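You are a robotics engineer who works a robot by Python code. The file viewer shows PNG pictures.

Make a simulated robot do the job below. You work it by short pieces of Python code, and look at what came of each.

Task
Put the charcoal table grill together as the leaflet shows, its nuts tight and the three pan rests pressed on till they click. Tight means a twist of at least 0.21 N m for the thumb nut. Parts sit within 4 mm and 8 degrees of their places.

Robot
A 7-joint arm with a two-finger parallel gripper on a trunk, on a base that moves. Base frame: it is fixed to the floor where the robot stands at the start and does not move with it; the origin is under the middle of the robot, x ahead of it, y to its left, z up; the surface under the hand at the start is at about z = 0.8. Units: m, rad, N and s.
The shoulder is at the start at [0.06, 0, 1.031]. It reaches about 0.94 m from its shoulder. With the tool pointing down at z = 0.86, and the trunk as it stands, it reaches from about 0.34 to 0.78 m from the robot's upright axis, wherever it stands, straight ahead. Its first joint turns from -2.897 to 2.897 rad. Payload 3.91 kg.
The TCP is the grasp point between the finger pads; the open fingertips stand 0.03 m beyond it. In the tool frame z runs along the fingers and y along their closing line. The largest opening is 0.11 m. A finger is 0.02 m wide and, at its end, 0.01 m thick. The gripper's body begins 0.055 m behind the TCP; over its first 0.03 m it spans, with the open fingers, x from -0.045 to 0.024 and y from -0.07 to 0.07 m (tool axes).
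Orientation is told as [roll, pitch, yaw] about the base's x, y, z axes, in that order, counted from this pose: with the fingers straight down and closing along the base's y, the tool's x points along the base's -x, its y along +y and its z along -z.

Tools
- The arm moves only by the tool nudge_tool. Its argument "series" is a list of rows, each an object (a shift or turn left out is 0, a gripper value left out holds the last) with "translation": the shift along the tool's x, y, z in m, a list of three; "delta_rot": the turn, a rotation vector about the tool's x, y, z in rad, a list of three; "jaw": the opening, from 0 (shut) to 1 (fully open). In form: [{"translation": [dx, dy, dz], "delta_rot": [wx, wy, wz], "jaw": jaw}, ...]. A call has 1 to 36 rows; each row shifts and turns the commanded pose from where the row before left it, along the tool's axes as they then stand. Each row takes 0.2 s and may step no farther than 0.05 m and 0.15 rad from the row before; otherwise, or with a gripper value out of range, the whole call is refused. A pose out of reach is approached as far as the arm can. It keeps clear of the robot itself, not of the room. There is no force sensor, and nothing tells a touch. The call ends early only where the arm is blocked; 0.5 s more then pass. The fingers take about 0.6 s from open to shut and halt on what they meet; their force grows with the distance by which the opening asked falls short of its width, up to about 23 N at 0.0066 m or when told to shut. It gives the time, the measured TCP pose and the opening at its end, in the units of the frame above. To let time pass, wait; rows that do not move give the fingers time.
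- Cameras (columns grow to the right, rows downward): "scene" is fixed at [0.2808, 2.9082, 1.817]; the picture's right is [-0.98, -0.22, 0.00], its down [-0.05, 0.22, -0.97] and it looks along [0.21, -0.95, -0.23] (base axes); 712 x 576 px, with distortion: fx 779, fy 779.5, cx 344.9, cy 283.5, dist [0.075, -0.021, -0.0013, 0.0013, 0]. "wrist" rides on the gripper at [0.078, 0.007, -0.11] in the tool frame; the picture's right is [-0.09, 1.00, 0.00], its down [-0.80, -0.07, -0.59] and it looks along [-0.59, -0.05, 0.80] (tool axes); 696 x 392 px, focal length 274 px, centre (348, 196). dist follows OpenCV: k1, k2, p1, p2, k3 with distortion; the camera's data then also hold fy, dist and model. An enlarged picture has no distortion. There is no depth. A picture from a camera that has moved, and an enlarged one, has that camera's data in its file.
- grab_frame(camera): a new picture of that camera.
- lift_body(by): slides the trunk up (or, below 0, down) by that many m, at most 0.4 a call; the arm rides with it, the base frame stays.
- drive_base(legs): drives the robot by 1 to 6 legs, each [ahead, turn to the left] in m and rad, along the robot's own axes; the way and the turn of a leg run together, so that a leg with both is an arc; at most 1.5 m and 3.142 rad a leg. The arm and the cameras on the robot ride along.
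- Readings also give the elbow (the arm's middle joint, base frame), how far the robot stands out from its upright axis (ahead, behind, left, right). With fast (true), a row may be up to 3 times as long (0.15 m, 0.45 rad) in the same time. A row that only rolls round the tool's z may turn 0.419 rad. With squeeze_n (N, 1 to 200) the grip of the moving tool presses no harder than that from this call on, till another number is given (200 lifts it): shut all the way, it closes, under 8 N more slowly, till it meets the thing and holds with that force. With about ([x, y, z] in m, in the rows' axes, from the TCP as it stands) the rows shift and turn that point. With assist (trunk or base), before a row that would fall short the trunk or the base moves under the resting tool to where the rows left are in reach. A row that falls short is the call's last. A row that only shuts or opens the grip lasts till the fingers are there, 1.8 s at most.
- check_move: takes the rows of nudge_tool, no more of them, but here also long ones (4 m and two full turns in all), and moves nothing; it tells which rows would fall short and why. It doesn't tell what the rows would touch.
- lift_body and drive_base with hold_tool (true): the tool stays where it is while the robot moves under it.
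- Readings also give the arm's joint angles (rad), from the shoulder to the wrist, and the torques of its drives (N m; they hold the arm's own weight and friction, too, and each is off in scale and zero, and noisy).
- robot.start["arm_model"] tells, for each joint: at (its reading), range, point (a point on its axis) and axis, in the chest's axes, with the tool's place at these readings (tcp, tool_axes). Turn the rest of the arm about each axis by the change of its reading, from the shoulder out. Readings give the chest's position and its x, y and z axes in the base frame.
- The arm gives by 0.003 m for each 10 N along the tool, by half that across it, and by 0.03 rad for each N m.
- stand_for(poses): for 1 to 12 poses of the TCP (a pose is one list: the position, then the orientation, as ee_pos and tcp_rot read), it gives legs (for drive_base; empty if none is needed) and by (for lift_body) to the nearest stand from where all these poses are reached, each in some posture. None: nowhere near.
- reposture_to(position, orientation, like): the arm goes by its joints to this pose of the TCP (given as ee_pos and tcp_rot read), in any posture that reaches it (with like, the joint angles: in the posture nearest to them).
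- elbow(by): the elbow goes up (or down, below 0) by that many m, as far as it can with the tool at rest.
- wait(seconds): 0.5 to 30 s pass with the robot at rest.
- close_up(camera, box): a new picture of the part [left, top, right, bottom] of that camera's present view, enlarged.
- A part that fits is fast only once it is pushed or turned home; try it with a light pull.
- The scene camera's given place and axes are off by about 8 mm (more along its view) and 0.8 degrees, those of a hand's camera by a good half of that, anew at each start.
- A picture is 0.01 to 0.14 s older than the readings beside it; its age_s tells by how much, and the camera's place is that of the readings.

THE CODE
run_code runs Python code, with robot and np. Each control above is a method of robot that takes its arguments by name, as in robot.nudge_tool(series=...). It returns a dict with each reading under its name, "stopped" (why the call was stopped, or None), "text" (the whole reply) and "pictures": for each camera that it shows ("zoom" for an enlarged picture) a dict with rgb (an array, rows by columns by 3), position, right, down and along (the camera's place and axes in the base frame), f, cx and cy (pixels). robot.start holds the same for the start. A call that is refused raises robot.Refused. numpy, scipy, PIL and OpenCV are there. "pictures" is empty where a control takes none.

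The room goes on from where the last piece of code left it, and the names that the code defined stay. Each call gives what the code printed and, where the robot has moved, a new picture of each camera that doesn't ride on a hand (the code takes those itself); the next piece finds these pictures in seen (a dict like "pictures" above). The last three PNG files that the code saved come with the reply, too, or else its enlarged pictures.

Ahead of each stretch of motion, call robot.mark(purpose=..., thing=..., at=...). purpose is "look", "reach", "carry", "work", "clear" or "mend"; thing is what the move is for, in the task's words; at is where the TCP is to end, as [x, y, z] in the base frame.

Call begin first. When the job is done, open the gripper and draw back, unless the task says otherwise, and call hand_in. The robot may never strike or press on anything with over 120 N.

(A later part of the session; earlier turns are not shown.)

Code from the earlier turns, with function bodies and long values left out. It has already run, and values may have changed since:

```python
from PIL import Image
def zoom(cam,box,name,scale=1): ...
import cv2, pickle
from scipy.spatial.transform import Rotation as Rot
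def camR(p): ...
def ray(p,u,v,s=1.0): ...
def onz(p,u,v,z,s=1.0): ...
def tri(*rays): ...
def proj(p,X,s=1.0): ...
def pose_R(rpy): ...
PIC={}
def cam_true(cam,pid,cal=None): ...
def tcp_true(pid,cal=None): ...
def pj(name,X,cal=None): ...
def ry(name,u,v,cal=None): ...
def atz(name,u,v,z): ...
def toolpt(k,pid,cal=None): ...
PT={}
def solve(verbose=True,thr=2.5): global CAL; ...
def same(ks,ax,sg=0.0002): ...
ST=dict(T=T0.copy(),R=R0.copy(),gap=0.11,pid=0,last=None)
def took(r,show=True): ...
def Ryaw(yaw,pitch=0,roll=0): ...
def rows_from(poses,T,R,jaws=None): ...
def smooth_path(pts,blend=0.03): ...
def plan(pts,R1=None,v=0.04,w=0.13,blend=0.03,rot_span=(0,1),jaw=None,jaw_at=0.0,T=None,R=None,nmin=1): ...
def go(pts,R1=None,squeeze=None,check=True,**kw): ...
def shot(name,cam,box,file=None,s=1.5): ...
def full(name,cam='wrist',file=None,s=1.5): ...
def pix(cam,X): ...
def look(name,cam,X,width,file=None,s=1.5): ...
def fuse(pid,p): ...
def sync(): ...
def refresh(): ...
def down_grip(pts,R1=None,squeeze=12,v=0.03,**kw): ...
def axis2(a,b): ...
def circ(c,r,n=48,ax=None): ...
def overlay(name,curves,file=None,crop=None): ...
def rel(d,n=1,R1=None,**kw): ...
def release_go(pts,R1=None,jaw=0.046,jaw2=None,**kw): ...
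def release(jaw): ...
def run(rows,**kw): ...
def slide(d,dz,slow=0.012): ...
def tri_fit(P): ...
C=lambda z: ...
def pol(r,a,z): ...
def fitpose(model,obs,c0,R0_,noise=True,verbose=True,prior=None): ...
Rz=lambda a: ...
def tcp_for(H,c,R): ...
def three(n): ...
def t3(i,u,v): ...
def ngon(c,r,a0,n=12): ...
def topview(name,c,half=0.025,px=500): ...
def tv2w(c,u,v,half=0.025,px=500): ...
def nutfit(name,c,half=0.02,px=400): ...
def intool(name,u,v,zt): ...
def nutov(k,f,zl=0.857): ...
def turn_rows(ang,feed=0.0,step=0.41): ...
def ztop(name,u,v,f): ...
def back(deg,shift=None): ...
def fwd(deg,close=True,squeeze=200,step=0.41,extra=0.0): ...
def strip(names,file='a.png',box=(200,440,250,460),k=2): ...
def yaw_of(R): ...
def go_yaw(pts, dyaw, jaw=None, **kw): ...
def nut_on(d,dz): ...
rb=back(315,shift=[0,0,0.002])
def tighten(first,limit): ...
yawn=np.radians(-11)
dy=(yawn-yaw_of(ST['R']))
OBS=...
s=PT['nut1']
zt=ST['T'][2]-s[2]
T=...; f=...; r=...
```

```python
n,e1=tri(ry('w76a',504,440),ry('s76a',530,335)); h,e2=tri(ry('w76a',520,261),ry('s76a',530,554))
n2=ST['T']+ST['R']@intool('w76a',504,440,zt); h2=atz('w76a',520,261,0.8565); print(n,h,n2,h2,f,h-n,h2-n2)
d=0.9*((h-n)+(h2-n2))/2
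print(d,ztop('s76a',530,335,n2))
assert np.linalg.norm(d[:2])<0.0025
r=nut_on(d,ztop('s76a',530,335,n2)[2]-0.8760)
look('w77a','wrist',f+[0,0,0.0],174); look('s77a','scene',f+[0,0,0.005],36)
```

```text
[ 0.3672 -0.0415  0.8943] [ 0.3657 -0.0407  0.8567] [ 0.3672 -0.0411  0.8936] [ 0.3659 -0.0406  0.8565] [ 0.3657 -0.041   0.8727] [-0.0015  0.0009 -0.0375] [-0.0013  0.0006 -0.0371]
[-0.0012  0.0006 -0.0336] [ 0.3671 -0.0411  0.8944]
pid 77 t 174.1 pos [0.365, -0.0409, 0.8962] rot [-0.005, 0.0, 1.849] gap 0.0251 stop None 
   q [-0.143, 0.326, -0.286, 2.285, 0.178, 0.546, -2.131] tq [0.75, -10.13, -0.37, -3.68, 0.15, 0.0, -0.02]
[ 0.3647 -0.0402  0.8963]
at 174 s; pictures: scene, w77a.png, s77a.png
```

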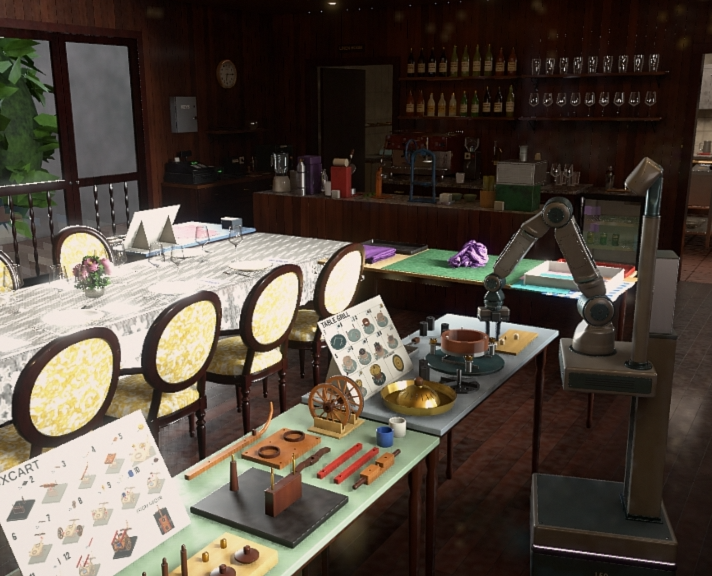

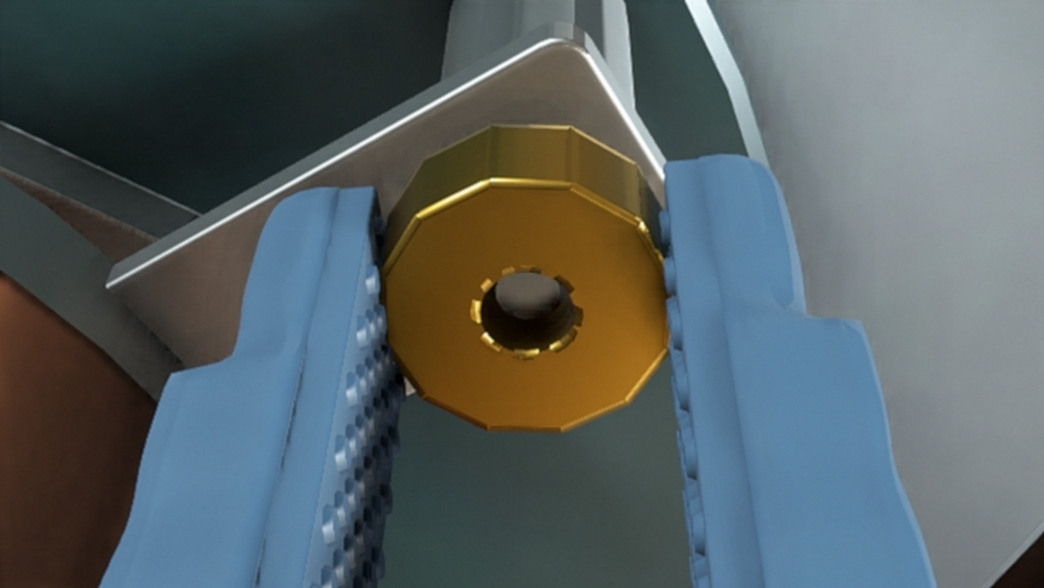

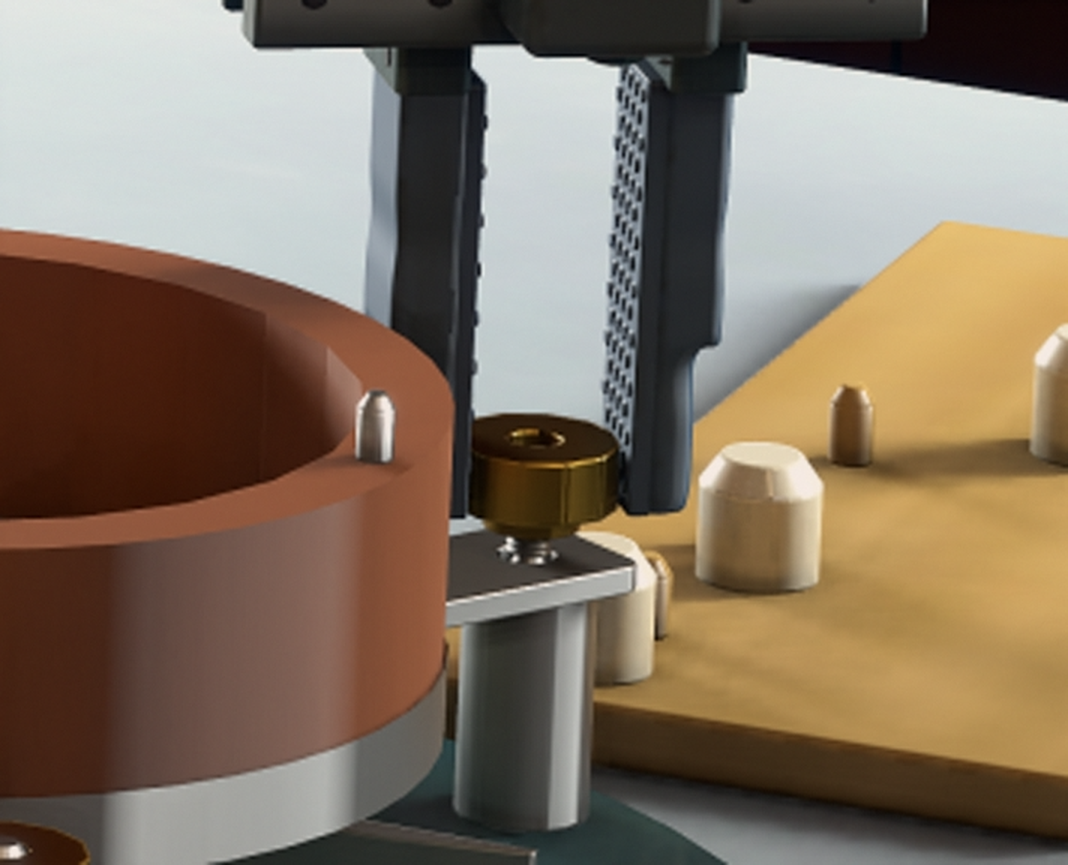

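```python
robot.mark(purpose='work',thing='screw the right thumb nut down',at=[f[0],f[1],0.890])
c=robot.check_move(series=turn_rows(np.radians(285),0.001)+turn_rows(-np.radians(315)))['text']; print(c); assert 'every row' in c
r=fwd(285,close=False); tot=285
names=[]
for i in range(3):
    rb=back(315,shift=[0,0,0.0006] if i==0 else None); print('  back',ST['T'],rb['joint angles'][6],rb['joint torques'][6],rb['stopped'])
    look('sb%d'%i,'scene',f+[0,0,0.005],36,file='tmp.png'); names.append('sb%d'%i)
    if rb['stopped']: break
    r=fwd(315); tot+=315
    if r['joint torques'][6]>0.25 or r['stopped']: break
print(tot)
look('sb9','scene',f+[0,0,0.005],36,file='tmp.png'); strip(names+['sb9'],k=1.7)
look('wb9','wrist',f+[0,0,0.0],174)
```

```text
every row is in reach
pid 78 t 177.2 T [ 0.3656 -0.0412  0.8953] rot [-0.001, -0.002, -3.122] gap 0.0251 q7 2.002 tq [0.05, -11.75, -5.02, -3.58, 0.71, -0.12, 0.04] None
  back [ 0.3658 -0.0402  0.893 ] -2.583 0.04 None
pid 80 t 184.9 T [ 0.3649 -0.0409  0.8927] rot [0.0, -0.002, -3.123] gap 0.0253 q7 2.004 tq [-0.61, -13.37, -6.46, -5.84, 1.17, -0.15, 0.03] None
  back [ 0.3674 -0.0405  0.8931] -2.601 0.07 None
pid 82 t 192.7 T [ 0.3657 -0.0403  0.8923] rot [-0.001, 0.004, -3.124] gap 0.0251 q7 1.995 tq [0.06, -12.23, -6.03, -2.09, -0.16, 0.13, 0.05] None
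  back [ 0.3652 -0.0406  0.8917] -2.581 0.03 None
pid 84 t 200.4 T [ 0.3648 -0.0414  0.8911] rot [-0.003, -0.002, -3.127] gap 0.0254 q7 1.995 tq [0.24, -13.63, -5.26, -5.36, 0.94, 0.11, 0.11] None
1230
at 200 s; pictures: scene, tmp.png, a.png, wb9.png
```

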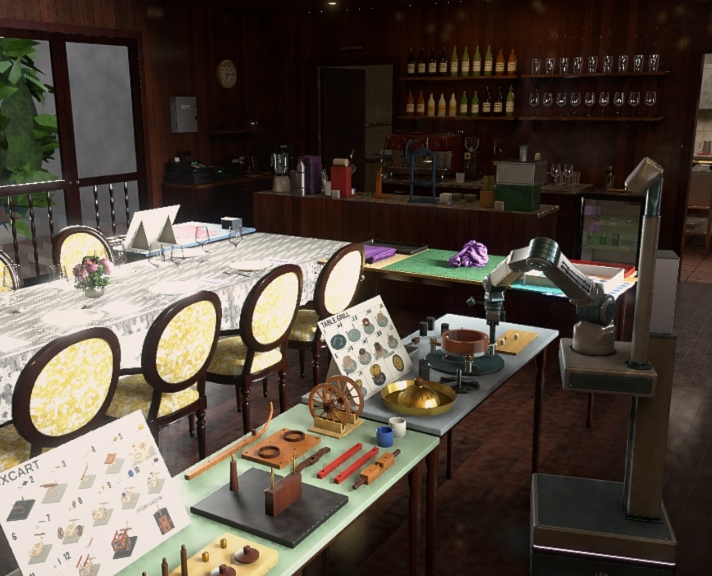

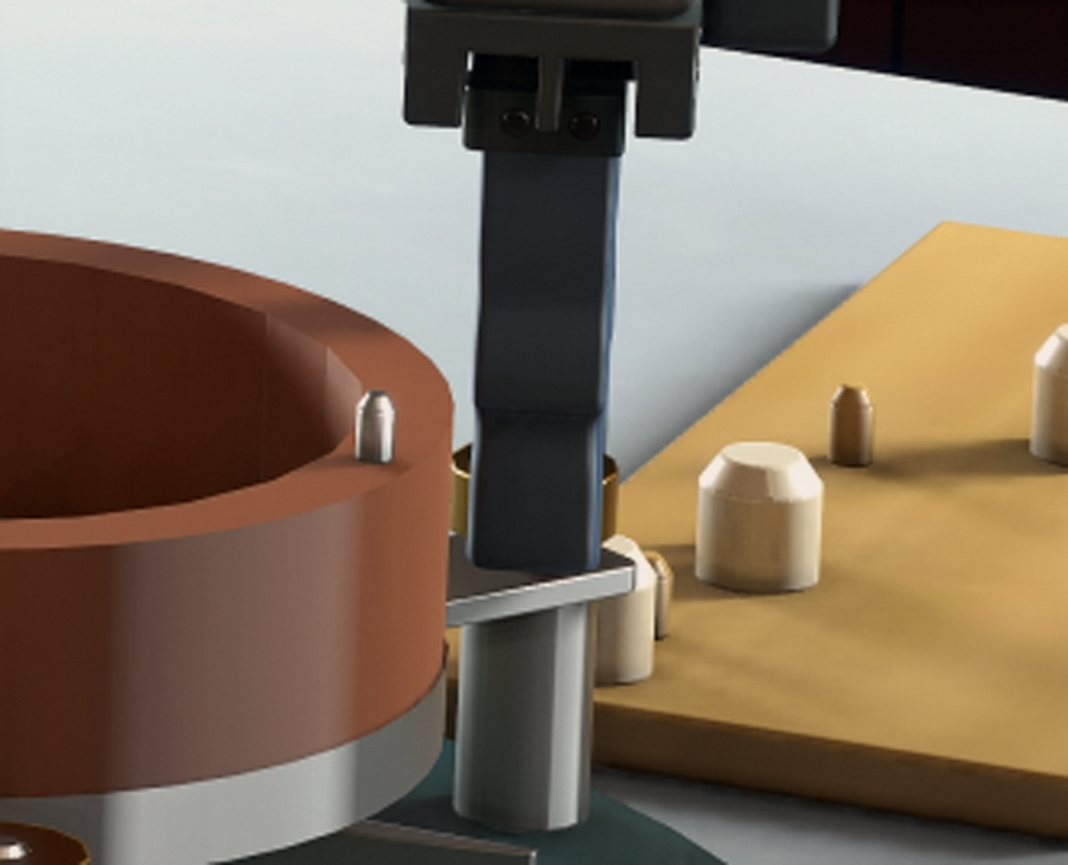

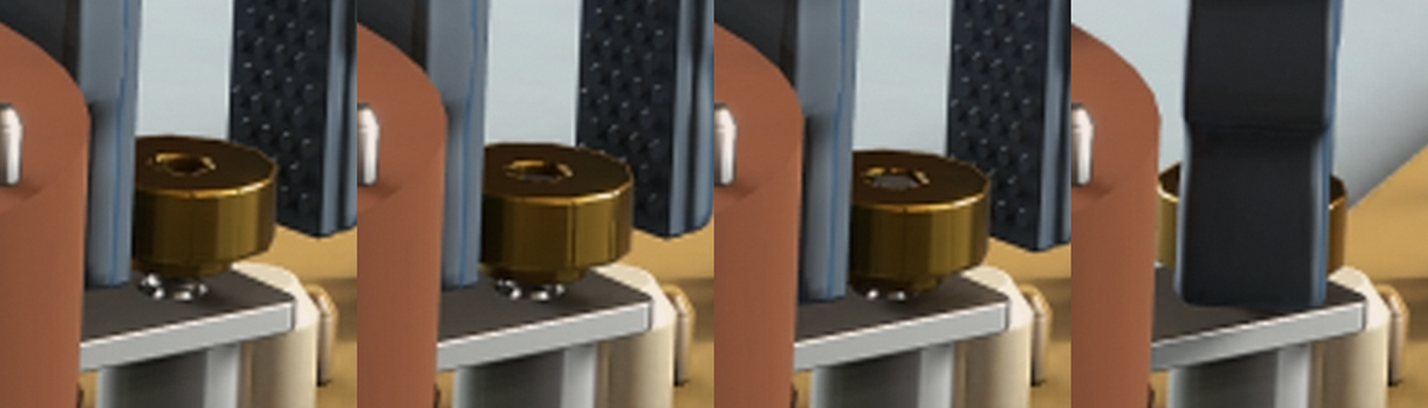

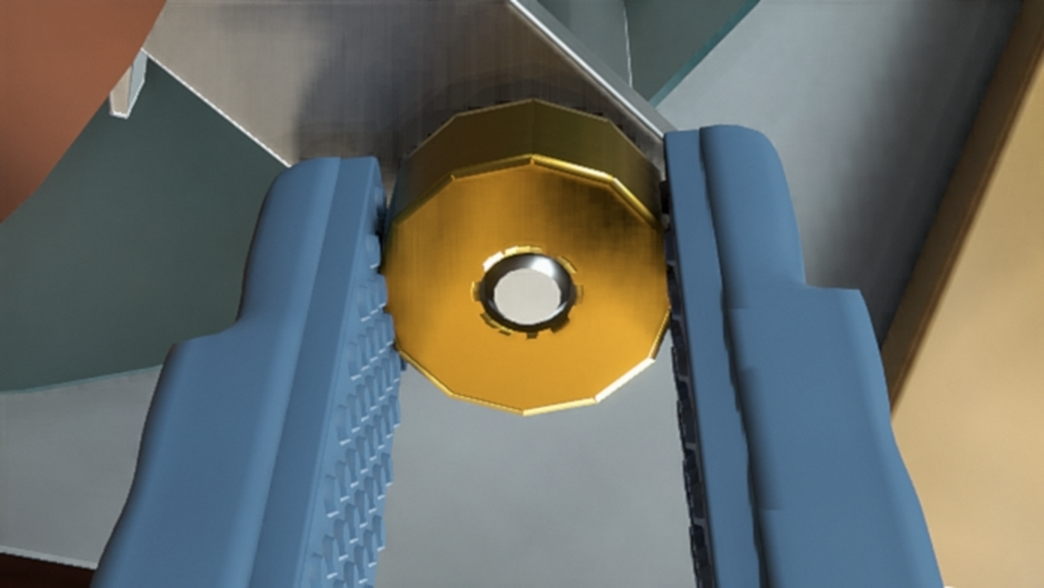

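```python
rb=back(270); print('  back',ST['T'],rb['joint angles'][6],rb['joint torques'][6])
tighten(222,310)
```

```text
back [ 0.3664 -0.0407  0.8903] -1.934 0.09
pid 86 t 207.0 T [ 0.3657 -0.041   0.8886] rot [-0.001, 0.001, -2.285] gap 0.0252 q7 1.244 tq [0.57, -13.26, -4.6, -4.9, 0.59, 0.08, 0.21] None
pid 87 t 207.7 T [ 0.3656 -0.0405  0.8889] rot [0.0, -0.002, -2.517] gap 0.0253 q7 1.452 tq [-0.66, -12.52, -5.38, -3.61, 0.64, 0.62, 0.46] None
pid 88 t 208.4 T [ 0.3663 -0.0402  0.889 ] rot [0.001, 0.004, -2.764] gap 0.0266 q7 1.662 tq [0.5, -12.43, -5.65, -2.51, 0.1, 0.21, 0.42] None
turned 250
at 208 s; pictures: scene, tmp.png, a.png
```

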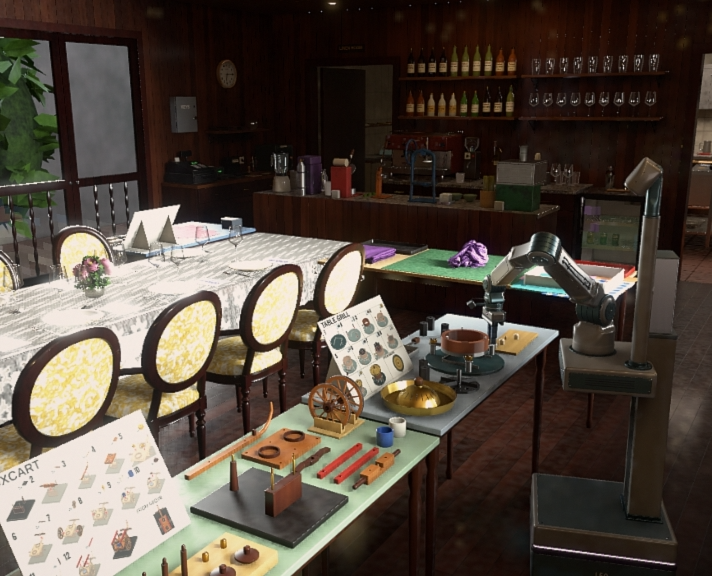

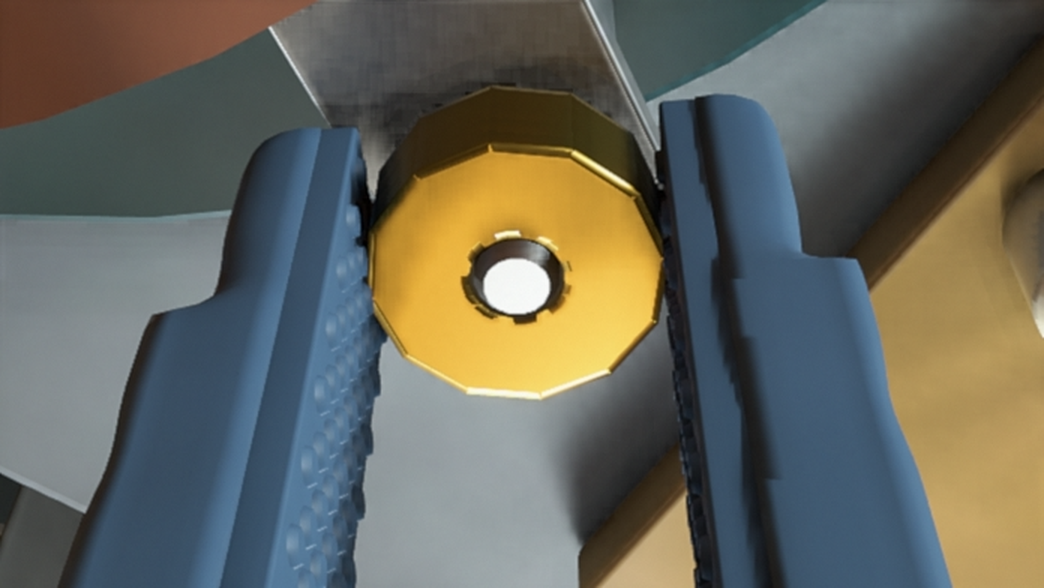

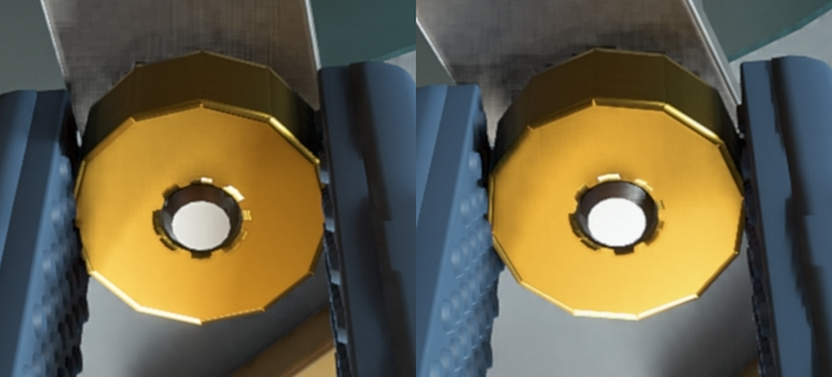

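```python
OBS+=[('base','railRt',865,303,2.5),('w21a','railRt',1028,90,4),('w18','railRt',748,283,1.5),('s26L','railLt',503,461,1.5),('w18','railLt',953,325,1.5),('w26','railLt',541,90,1.5),
      ('w2d','backR',659,147,4),('w26','backR',228,247,1.5),('s26L','backRin',159,206,2),('w2d','backRin',717,120,5),
      ('w2d','backLin',1010,190,5),('s10a','backL',710,741,3),('w2d','backL',1010,204,6)]
OBS=[o for o in OBS if o[1] not in('backRin','backLin')]
sd=solve(); sync()
bc,_,ba=tri_fit([PT[k] for k in('studF','studL','studR')]); byaw=np.radians(np.mean(ba+[0,-120,120])); print(bc,np.degrees(byaw))
BR=Rz(byaw); b0=np.r_[bc[:2],0]
tob=lambda X:BR.T@(np.asarray(X)-b0); fromb=lambda x:b0+np.asarray(x,float)@BR.T
for k in('railRt','railLt','backR','backL'): print(k,tob(PT[k]),sd[k])
def topb(name,cx,cy,z,half=0.1,px=700,R=None,o=None):
    p,cam,pid,s=PIC[name]; R=BR if R is None else R; o=b0 if o is None else o
    g=(np.arange(px)+0.5)/px*2*half-half
    X=np.stack([cx-g[:,None]+0*g[None,:],cy-g[None,:]+0*g[:,None],np.full((px,px),z)],-1)@R.T+o
    uv=(pj(name,X)+0.5)/s-0.5
    return cv2.remap(p['rgb'],uv[...,0].astype(np.float32),uv[...,1].astype(np.float32),cv2.INTER_CUBIC)
Image.fromarray(np.hstack([topb('w17',0,0,0.8235),topb('w26',0,0,0.8235)])).save('a.png')
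Image.open('w17b.png').save('b.png')
```

```text
scene [ 0.0015 -0.009  -0.0131 -0.0086 -0.004   0.002 ] sd [0.003  0.0031 0.0033 0.0009 0.0009 0.0009]
wrist [0.0031 0.0026 0.0041 0.0024 0.0051 0.0071] sd [0.0002 0.0002 0.0003 0.0013 0.0009 0.0009]
rms 0.5909310354043235
[0.4636 0.0445 0.8727] -18.790898693883978
railRt [-0.0845 -0.0669  0.8212] [0.0005 0.0005 0.0008]
railLt [-0.0846  0.0669  0.8216] [0.0004 0.0007 0.0005]
backR [ 0.066  -0.0671  0.8212] [0.001  0.0008 0.001 ]
backL [0.0667 0.0688 0.8216] [0.0006 0.0015 0.0007]
at 208 s; pictures: a.png, b.png
```

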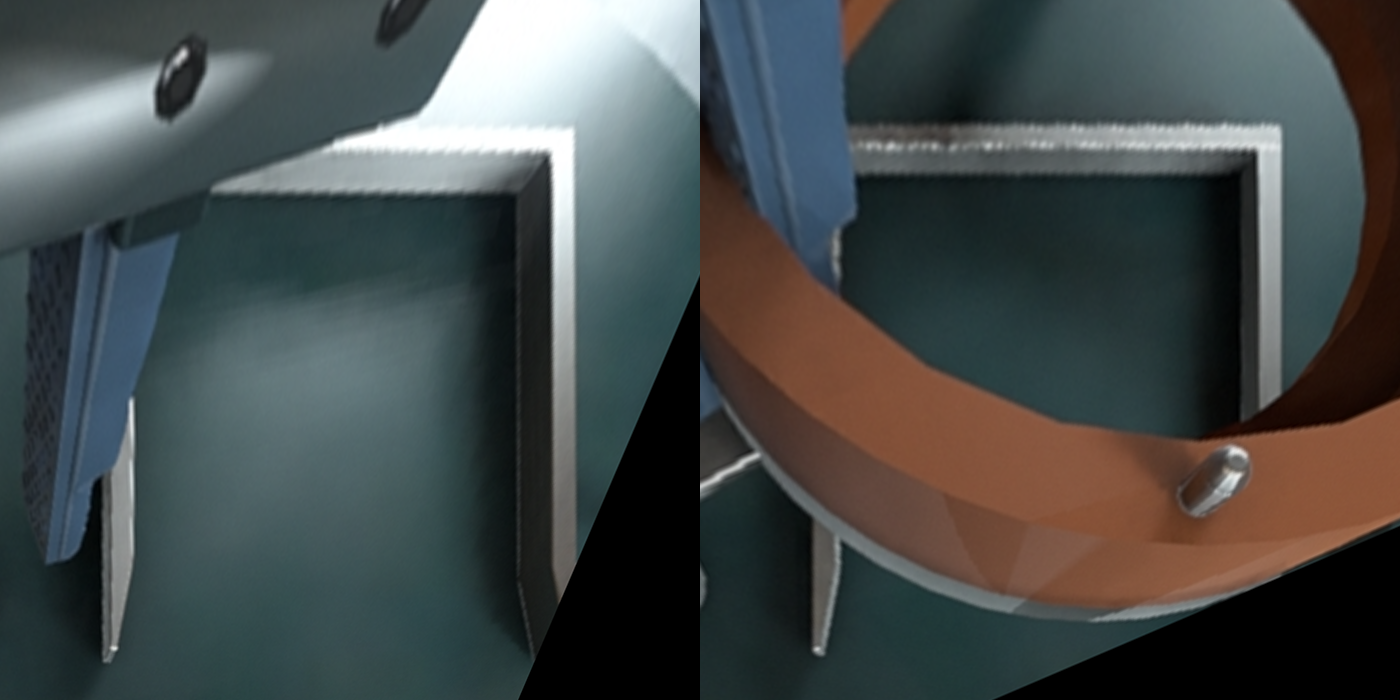

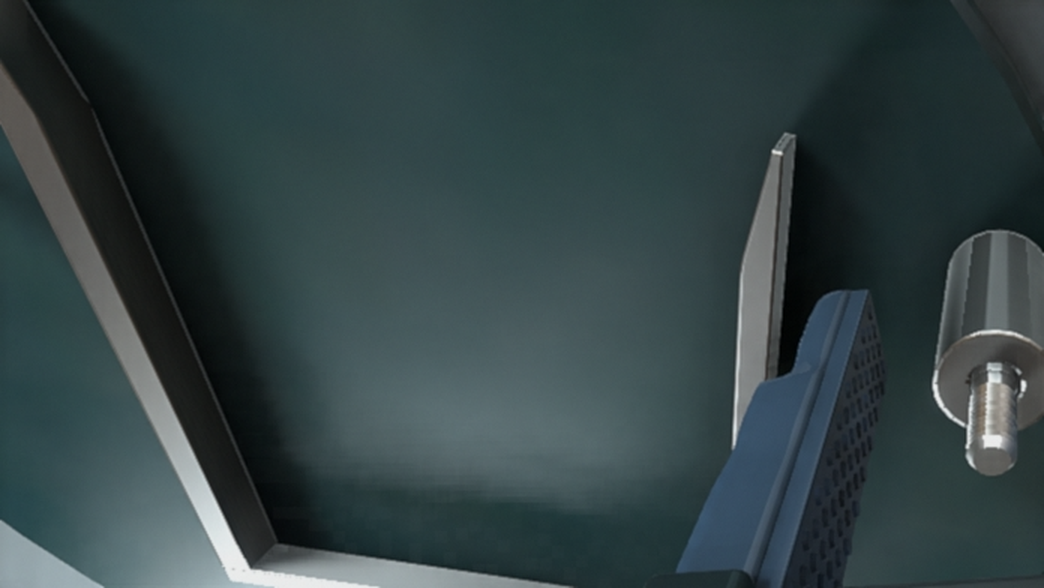

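```python
robot.mark(purpose='clear',thing='right thumb nut',at=[float(a) for a in ST['T']])
release(0.038); refresh()
kn=np.array([0.677,-0.108,0.90]); T=ST['T']; yawd=np.radians(71.3)
robot.mark(purpose='reach',thing='ash drawer knob',at=[kn[0],kn[1],0.845])
dy=(yawd-yaw_of(ST['R']))%(2*np.pi); print(dy)
r=go_yaw([[T[0],T[1],0.975],[kn[0],kn[1],0.965],kn],dy,blend=0.04,v=0.045,rot_span=(0.03,0.98),w=0.148,jaw=0.05,jaw_at=0.3)
three(90); full('w90'); look('w90a','wrist',[0.68,-0.09,0.82],260); look('s90a','scene',[0.68,-0.08,0.83],50)
```

```text
pid 89 t 209.0 pos [0.3644, -0.0404, 0.8883] rot [-0.001, 0.005, -2.773] gap 0.0376 stop None 
   q [-0.932, 0.831, -1.33, 2.29, 1.075, 0.955, 1.669] tq [-0.14, -12.06, -6.06, -3.17, 0.13, 0.06, 0.09]
4.017795085727412
pid 90 t 215.6 pos [0.6783, -0.1065, 0.8995] rot [0.004, 0.001, 1.244] gap 0.0497 stop None 
   q [0.003, 1.061, -0.37, 0.897, 0.339, 1.236, -1.552] tq [0.73, -25.54, -2.13, -7.5, 0.11, -0.02, 0.1]
31 rows [ 0.6783 -0.1065  0.8991]
at 216 s; pictures: scene, w90.png, w90a.png, s90a.png
```

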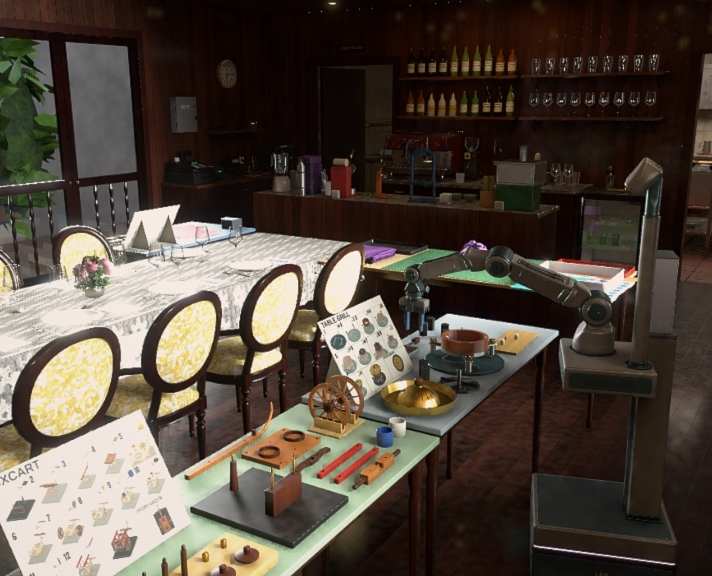

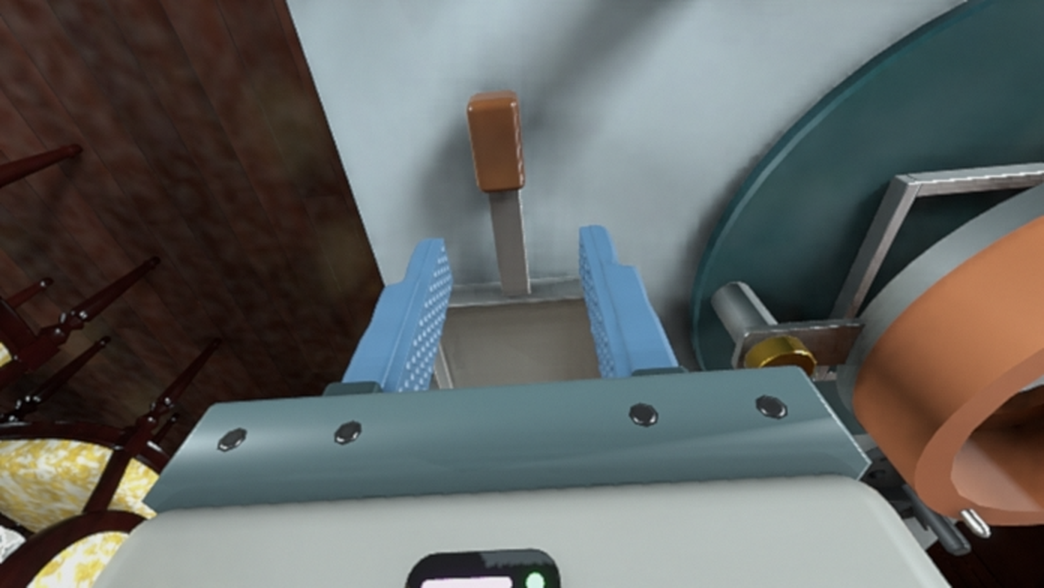

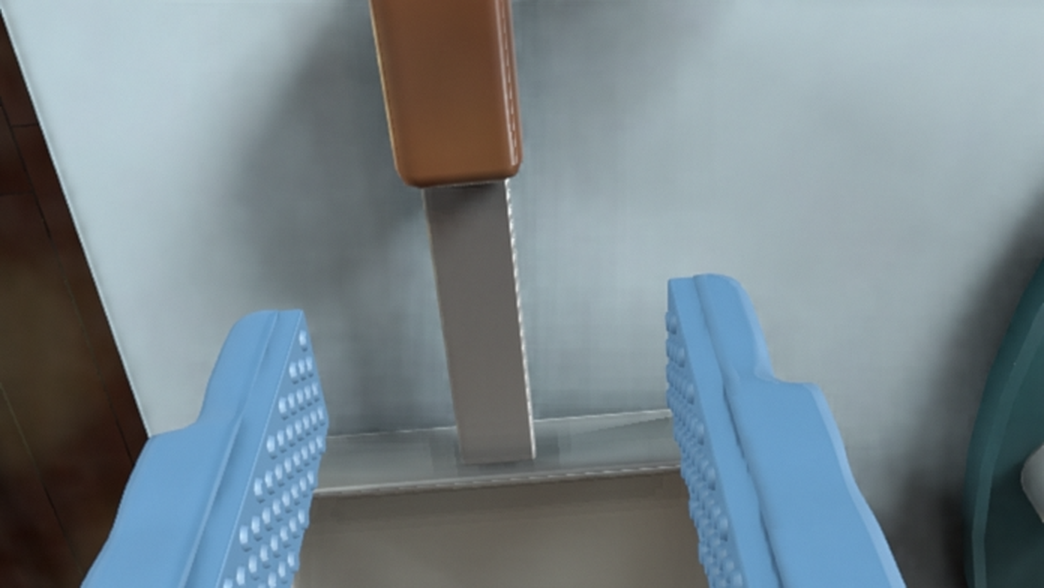

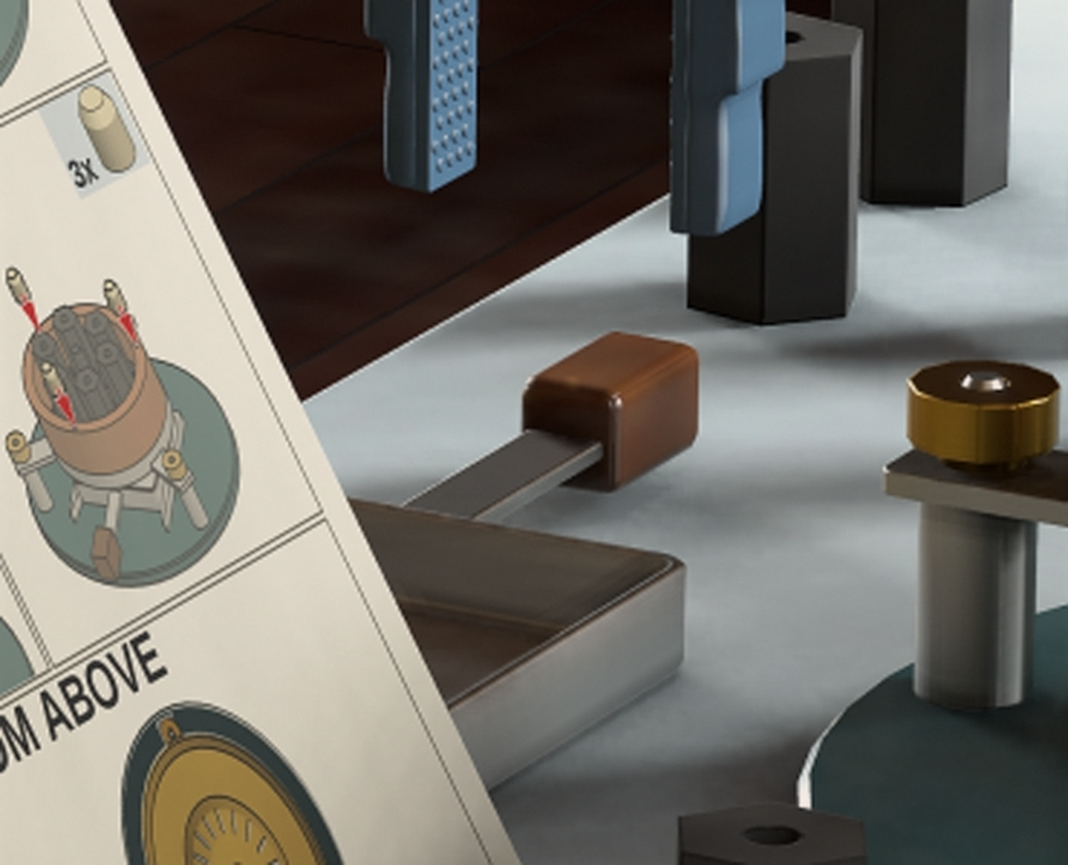

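```python
shot('w90b','wrist',[270,40,400,150])
K={}
for k,a,b in(('nl',(479,189),(528,380)),('nr',(522,186),(616,396)),('fr',(516,100),(697,349)),('fl',(470,104),(618,333))):
    K[k],e=tri(ry('w90',*a),ry('s90a',*b)); print(k,K[k],np.round(e,4))
kc=np.mean(list(K.values()),0); print(kc)
h1,e=tri(ry('w90a',508,181),ry('s90a',600,444)); print('handle at knob',h1,e)
a,b=atz('w90a',330,437,0.8),atz('w90a',665,409,0.8); print('wall bottom',a,b,np.degrees(np.arctan2(*(b-a)[1::-1])))
cb=atz('s90a',684,668,0.80); print('corner',cb,ztop('s90a',686,566,cb))
for z in(0.82,0.822):
    a,b=atz('w90a',318,493,z),atz('w90a',678,467,z); print('wall top',a,b,np.degrees(np.arctan2(*(b-a)[1::-1])))
for u,v,u2,v2 in((424,190,459,455),(509,185,535,455)):
    a,b=atz('w90a',u,v,h1[2]),atz('w90a',u2,v2,h1[2]); print('handle',a,b,np.degrees(np.arctan2(*(b-a)[1::-1])))
```

```text
nl [ 0.6883 -0.1212  0.8262] [0.0004 0.0004]
nr [ 0.6701 -0.1145  0.8262] [0.0002 0.0002]
fr [ 0.6583 -0.1482  0.8258] [0.0003 0.0003]
fl [ 0.6752 -0.1545  0.8261] [0.0003 0.0003]
[ 0.673  -0.1346  0.8261]
handle at knob [ 0.6728 -0.1102  0.8178] [0.0006059506388904988, 0.0006059506388906013]
wall bottom [ 0.7379 -0.0643  0.8   ] [ 0.6659 -0.0402  0.8   ] 161.4859640284404
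corner [ 0.6455 -0.033   0.8   ] [ 0.6456 -0.033   0.8201]
wall top [ 0.7383 -0.064   0.82  ] [ 0.6661 -0.0389  0.82  ] 160.84426213038478
wall top [ 0.7372 -0.0652  0.822 ] [ 0.6658 -0.0404  0.822 ] 160.84426213038478
handle [ 0.6878 -0.1147  0.8178] [ 0.7074 -0.0592  0.8178] 70.58569058725125
handle [ 0.6736 -0.1093  0.8178] [ 0.6928 -0.0526  0.8178] 71.26376221464089
at 216 s; pictures: w90b.png
```

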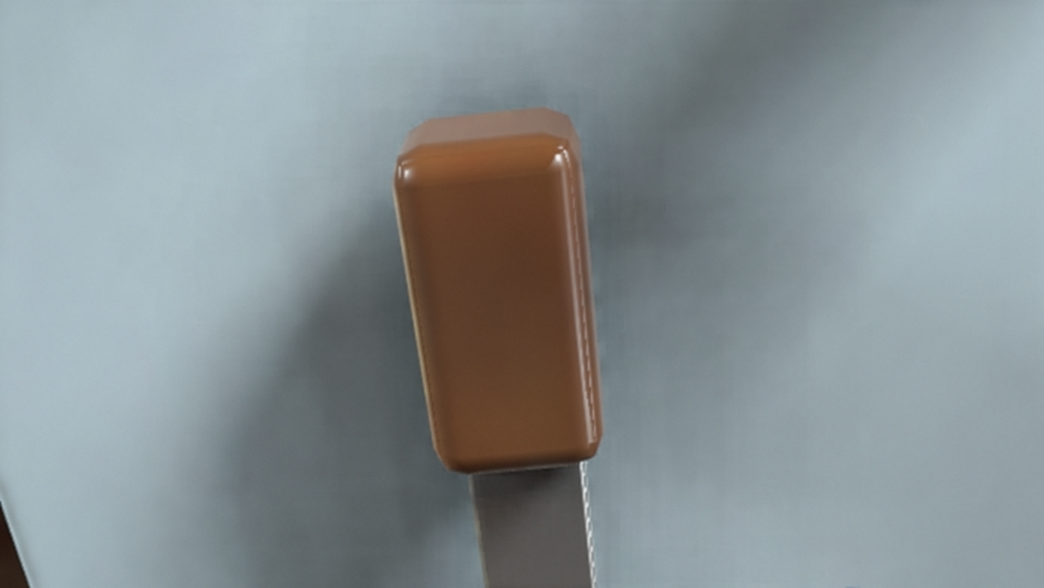

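```python
yawd=np.radians(71.1); ud=np.array([np.cos(yawd),np.sin(yawd),0])
g=kc+0.005*ud; T=ST['T']
r=down_grip([[g[0],g[1],0.872],[g[0],g[1],0.8345]],Ryaw(yawd),nmin=5,v=0.02,squeeze=200,blend=0.015); print(ST['T'],g)
DG=ST['pid']; full('w91'); look('s91a','scene',[0.68,-0.08,0.83],50)
if 0.016<r['finger_gap']<0.023:
    robot.mark(purpose='carry',thing='ash drawer into its rails',at=[0.33,0.09,0.846])
    r=rel([0,0,0.025],4,v=0.01); refresh(); print(ST['T'])
    full('w92'); look('s92a','scene',[0.68,-0.08,0.83],50)
```

```text
pid 91 t 217.8 pos [0.673, -0.131, 0.8345] rot [-0.002, 0.001, 1.245] gap 0.0217 stop None 
   q [0.031, 1.141, -0.379, 0.934, 0.384, 1.121, -1.613] tq [0.46, -26.52, -2.79, -7.81, 0.03, 0.09, 0.13]
[ 0.6734 -0.1311  0.8349] [ 0.6746 -0.1299  0.8261]
pid 92 t 219.1 pos [0.6736, -0.1316, 0.86] rot [-0.004, 0.004, 1.242] gap 0.0217 stop None 
   q [0.03, 1.108, -0.384, 0.927, 0.368, 1.161, -1.602] tq [0.99, -27.59, -2.28, -7.86, 0.37, 0.0, -0.01]
[ 0.6736 -0.1314  0.8606]
at 219 s; pictures: scene, s91a.png, w92.png, s92a.png
```

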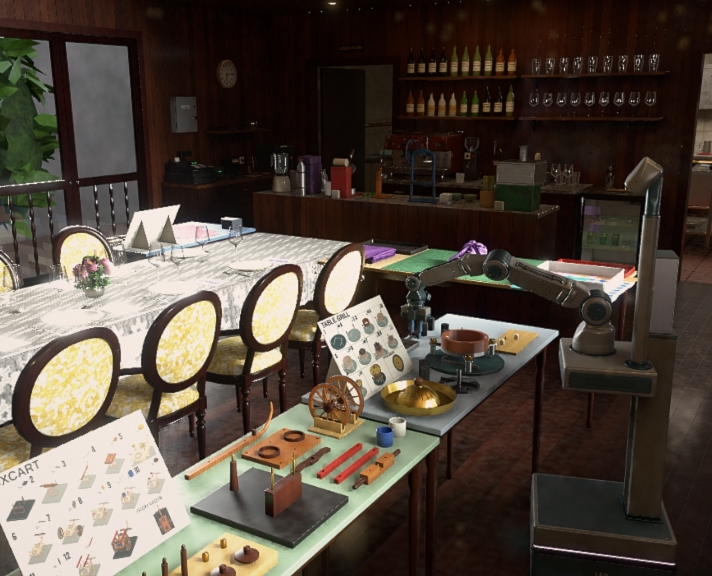

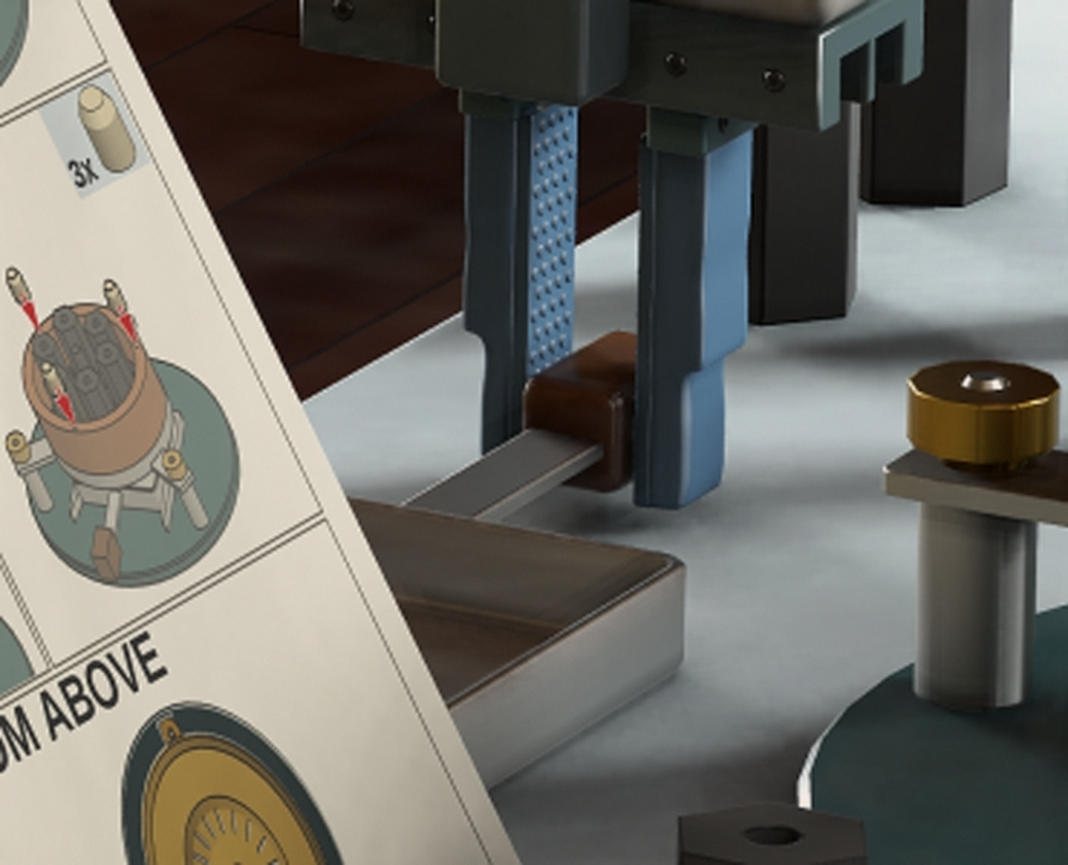

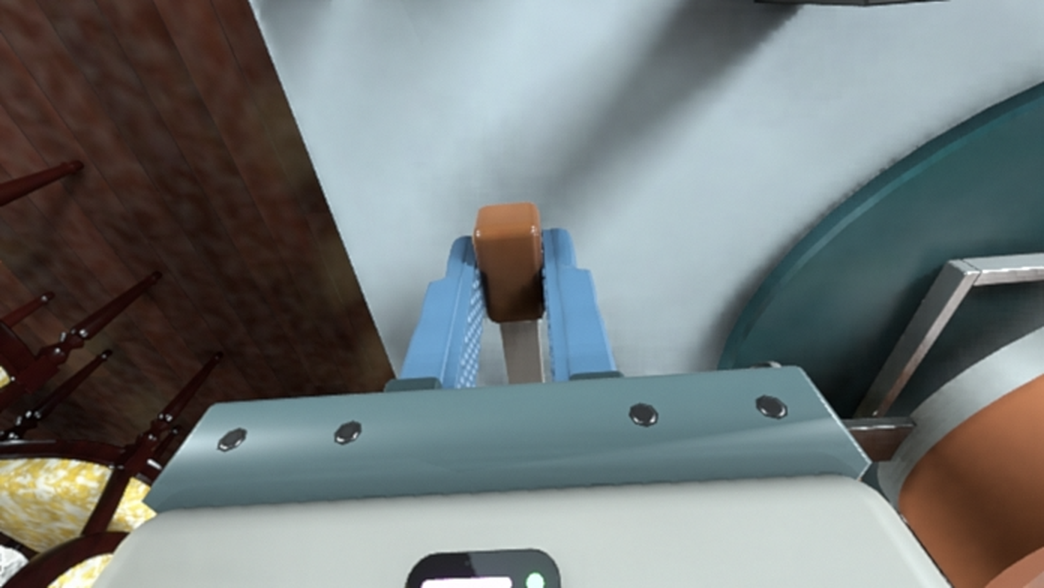

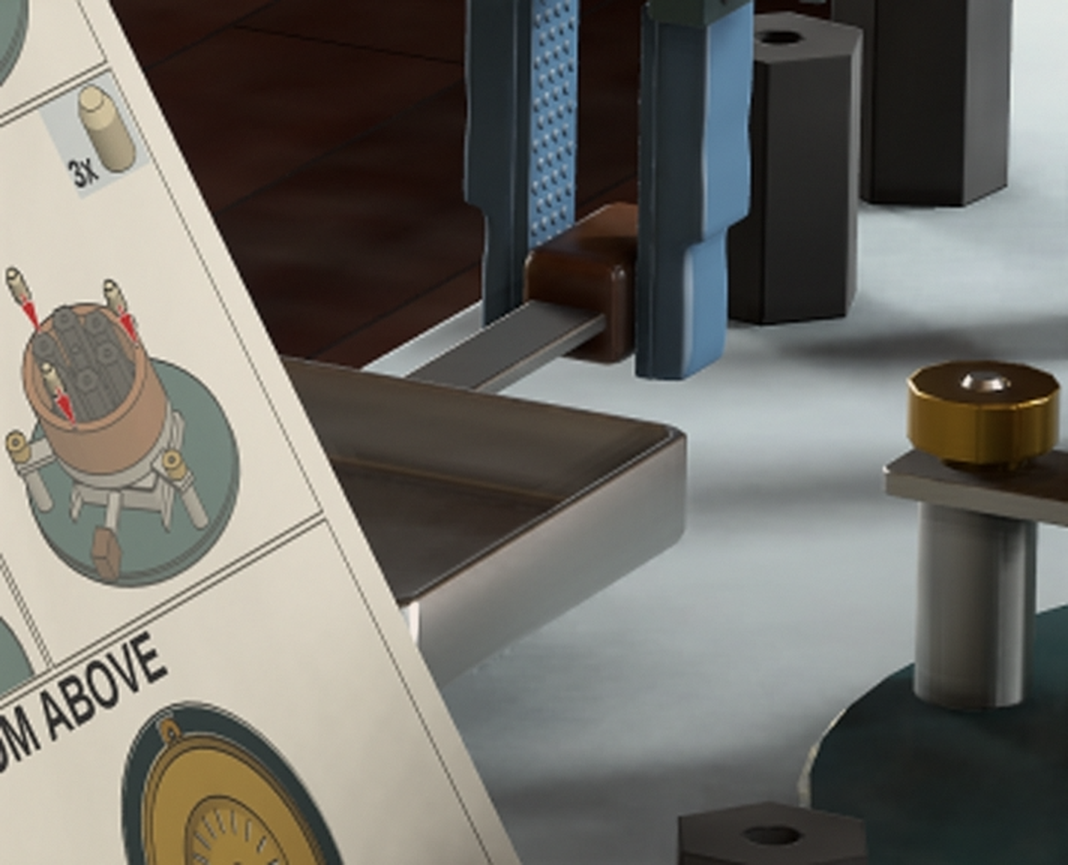

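```python
dz=ST['T'][2]-tcp_true(DG)[0][2]
c1=atz('s92a',686,433,0.8201+dz); c2=atz('s92a',414,602,0.8201+dz); print(c1,c2,np.linalg.norm(c2-c1),np.degrees(np.arctan2(*(c2-c1)[1::-1])))
print('in tool',ST['R'].T@(c1-ST['T']),ST['R'].T@(c2-ST['T']))
print('leaflet corner',atz('leafbase',637,600,0.803))
L=-(ST['R'].T@(c2-ST['T']))[0]
assert 0.17<L<0.23
T=ST['T']
r=go([[T[0]-0.004,T[1]-0.004,0.978]],None,v=0.03,nmin=4); refresh()
r=took(robot.drive_base(legs=[[-0.09,0]])); refresh(); print(r['robot x, y, heading'],ST['T'])
look('s94a','scene',[0.55,-0.03,0.92],110)
Ts=fromb([-(0.0895+0.012+L),0,0.8115+0.0349+0.006]); print(Ts)
T=ST['T']; dy=byaw-yaw_of(ST['R'])
pts=[fromb([-0.12,-0.05,0.978]),np.r_[Ts[:2],0.978],Ts]
rows=plan(pts,np.array([0,0,dy]),v=0.035,blend=0.03,rot_span=(0.0,0.72)); print(len(rows),robot.check_move(series=rows)['text'])
```

```text
[ 0.6463 -0.0343  0.8458] [0.6816 0.0745 0.8458] 0.11439382108839868 71.99012757539585
in tool [-0.0831  0.0573  0.0143] [-0.1975  0.059   0.0138]
leaflet corner [0.6398 0.1571 0.803 ]
pid 93 t 220.8 pos [0.6684, -0.1369, 0.9768] rot [-0.003, 0.0, 1.243] gap 0.0217 stop None 
   q [0.033, 0.983, -0.433, 0.836, 0.363, 1.377, -1.599] tq [0.06, -25.91, -2.77, -8.37, 0.23, 0.0, 0.08]
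pid 94 t 222.1 pos [0.5795, -0.1366, 0.977] rot [-0.004, 0.0, 1.243] gap 0.0217 stop None 
   q [0.033, 0.983, -0.433, 0.836, 0.361, 1.375, -1.599] tq [0.55, -26.74, -2.31, -7.96, 0.37, -0.04, 0.02]
[-0.1509, -0.0013, 0.001] [ 0.5799 -0.1366  0.977 ]
[0.1806 0.1408 0.8524]
20 every row is in reach
at 222 s; pictures: scene, s94a.png
```

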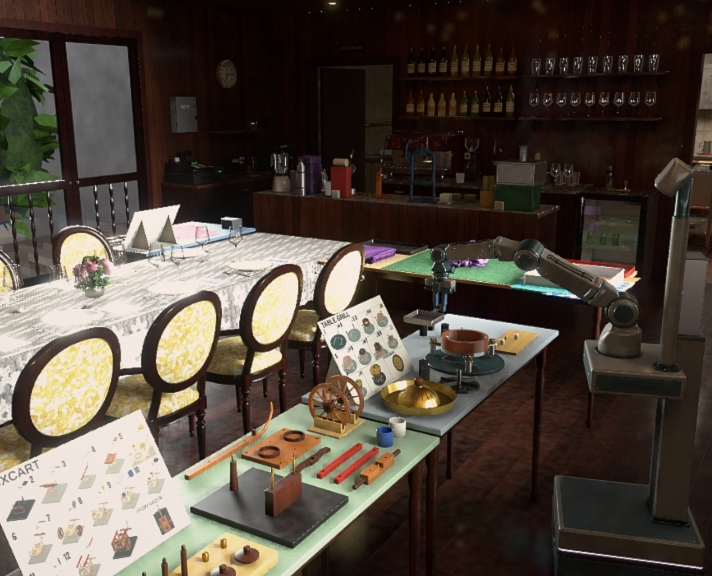

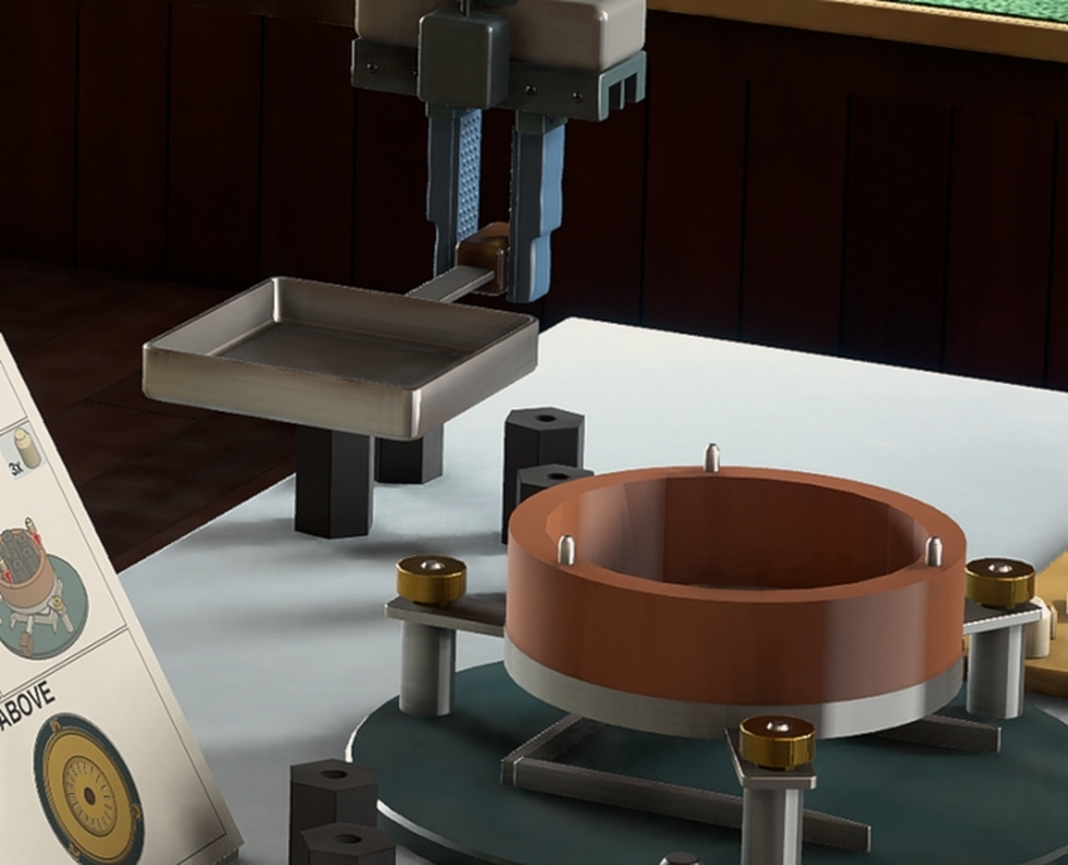

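```python
DR={'fl':np.array([0.0572,-0.0572,0.02]),'fr':np.array([0.0572,0.0572,0.02]),'nr':np.array([-0.0572,0.0572,0.02]),'nl':np.array([-0.0572,-0.0572,0.02])}
c0=ST['T']+ST['R']@np.array([-0.1403,0,0.0349])
dc,dR=fitpose(DR,[('s94a','fl',144,346,1.5),('s94a','fr',415,391,1.5),('s94a','nr',538,318,1.5),('s94a','nl',274,277,1.5)],c0,Rz(yawd),prior=[.002,.002,.005,.05,.05,.05])
print(ST['R'].T@(dc-ST['T']),Rot.from_matrix(dR).as_euler('xyz',degrees=True),np.degrees(yaw_of(ST['R'])))
assert abs(Rot.from_matrix(dR).as_euler('xyz',degrees=True)[1])<2
r=go_yaw(pts,dy,v=0.035,blend=0.03,rot_span=(0.0,0.72)); print(tob(ST['T']))
full('w95'); look('s95a','scene',fromb([-0.15,0,0.83]),80)
```

```text
res [ 3.2  0.3 -1.3 -0.2 -2.9  0.1  1.  -0.2] sd [0.0004 0.002  0.0006 0.0054 0.0056 0.0052] noise []
[-0.1413  0.0004  0.0326] [-0.5024  0.4561 71.7635] 71.17460151243264
pid 95 t 226.5 pos [0.1815, 0.141, 0.8522] rot [0.003, 0.005, -0.325] gap 0.0217 stop None 
   q [-1.007, 0.391, -0.585, 2.494, 0.616, 0.384, 0.201] tq [0.35, -11.53, -2.19, -4.11, -0.02, -0.21, 0.09]
20 rows [0.1809 0.1408 0.8522]
[-0.2987  0.0001  0.8522]
at 227 s; pictures: scene, w95.png, s95a.png
```

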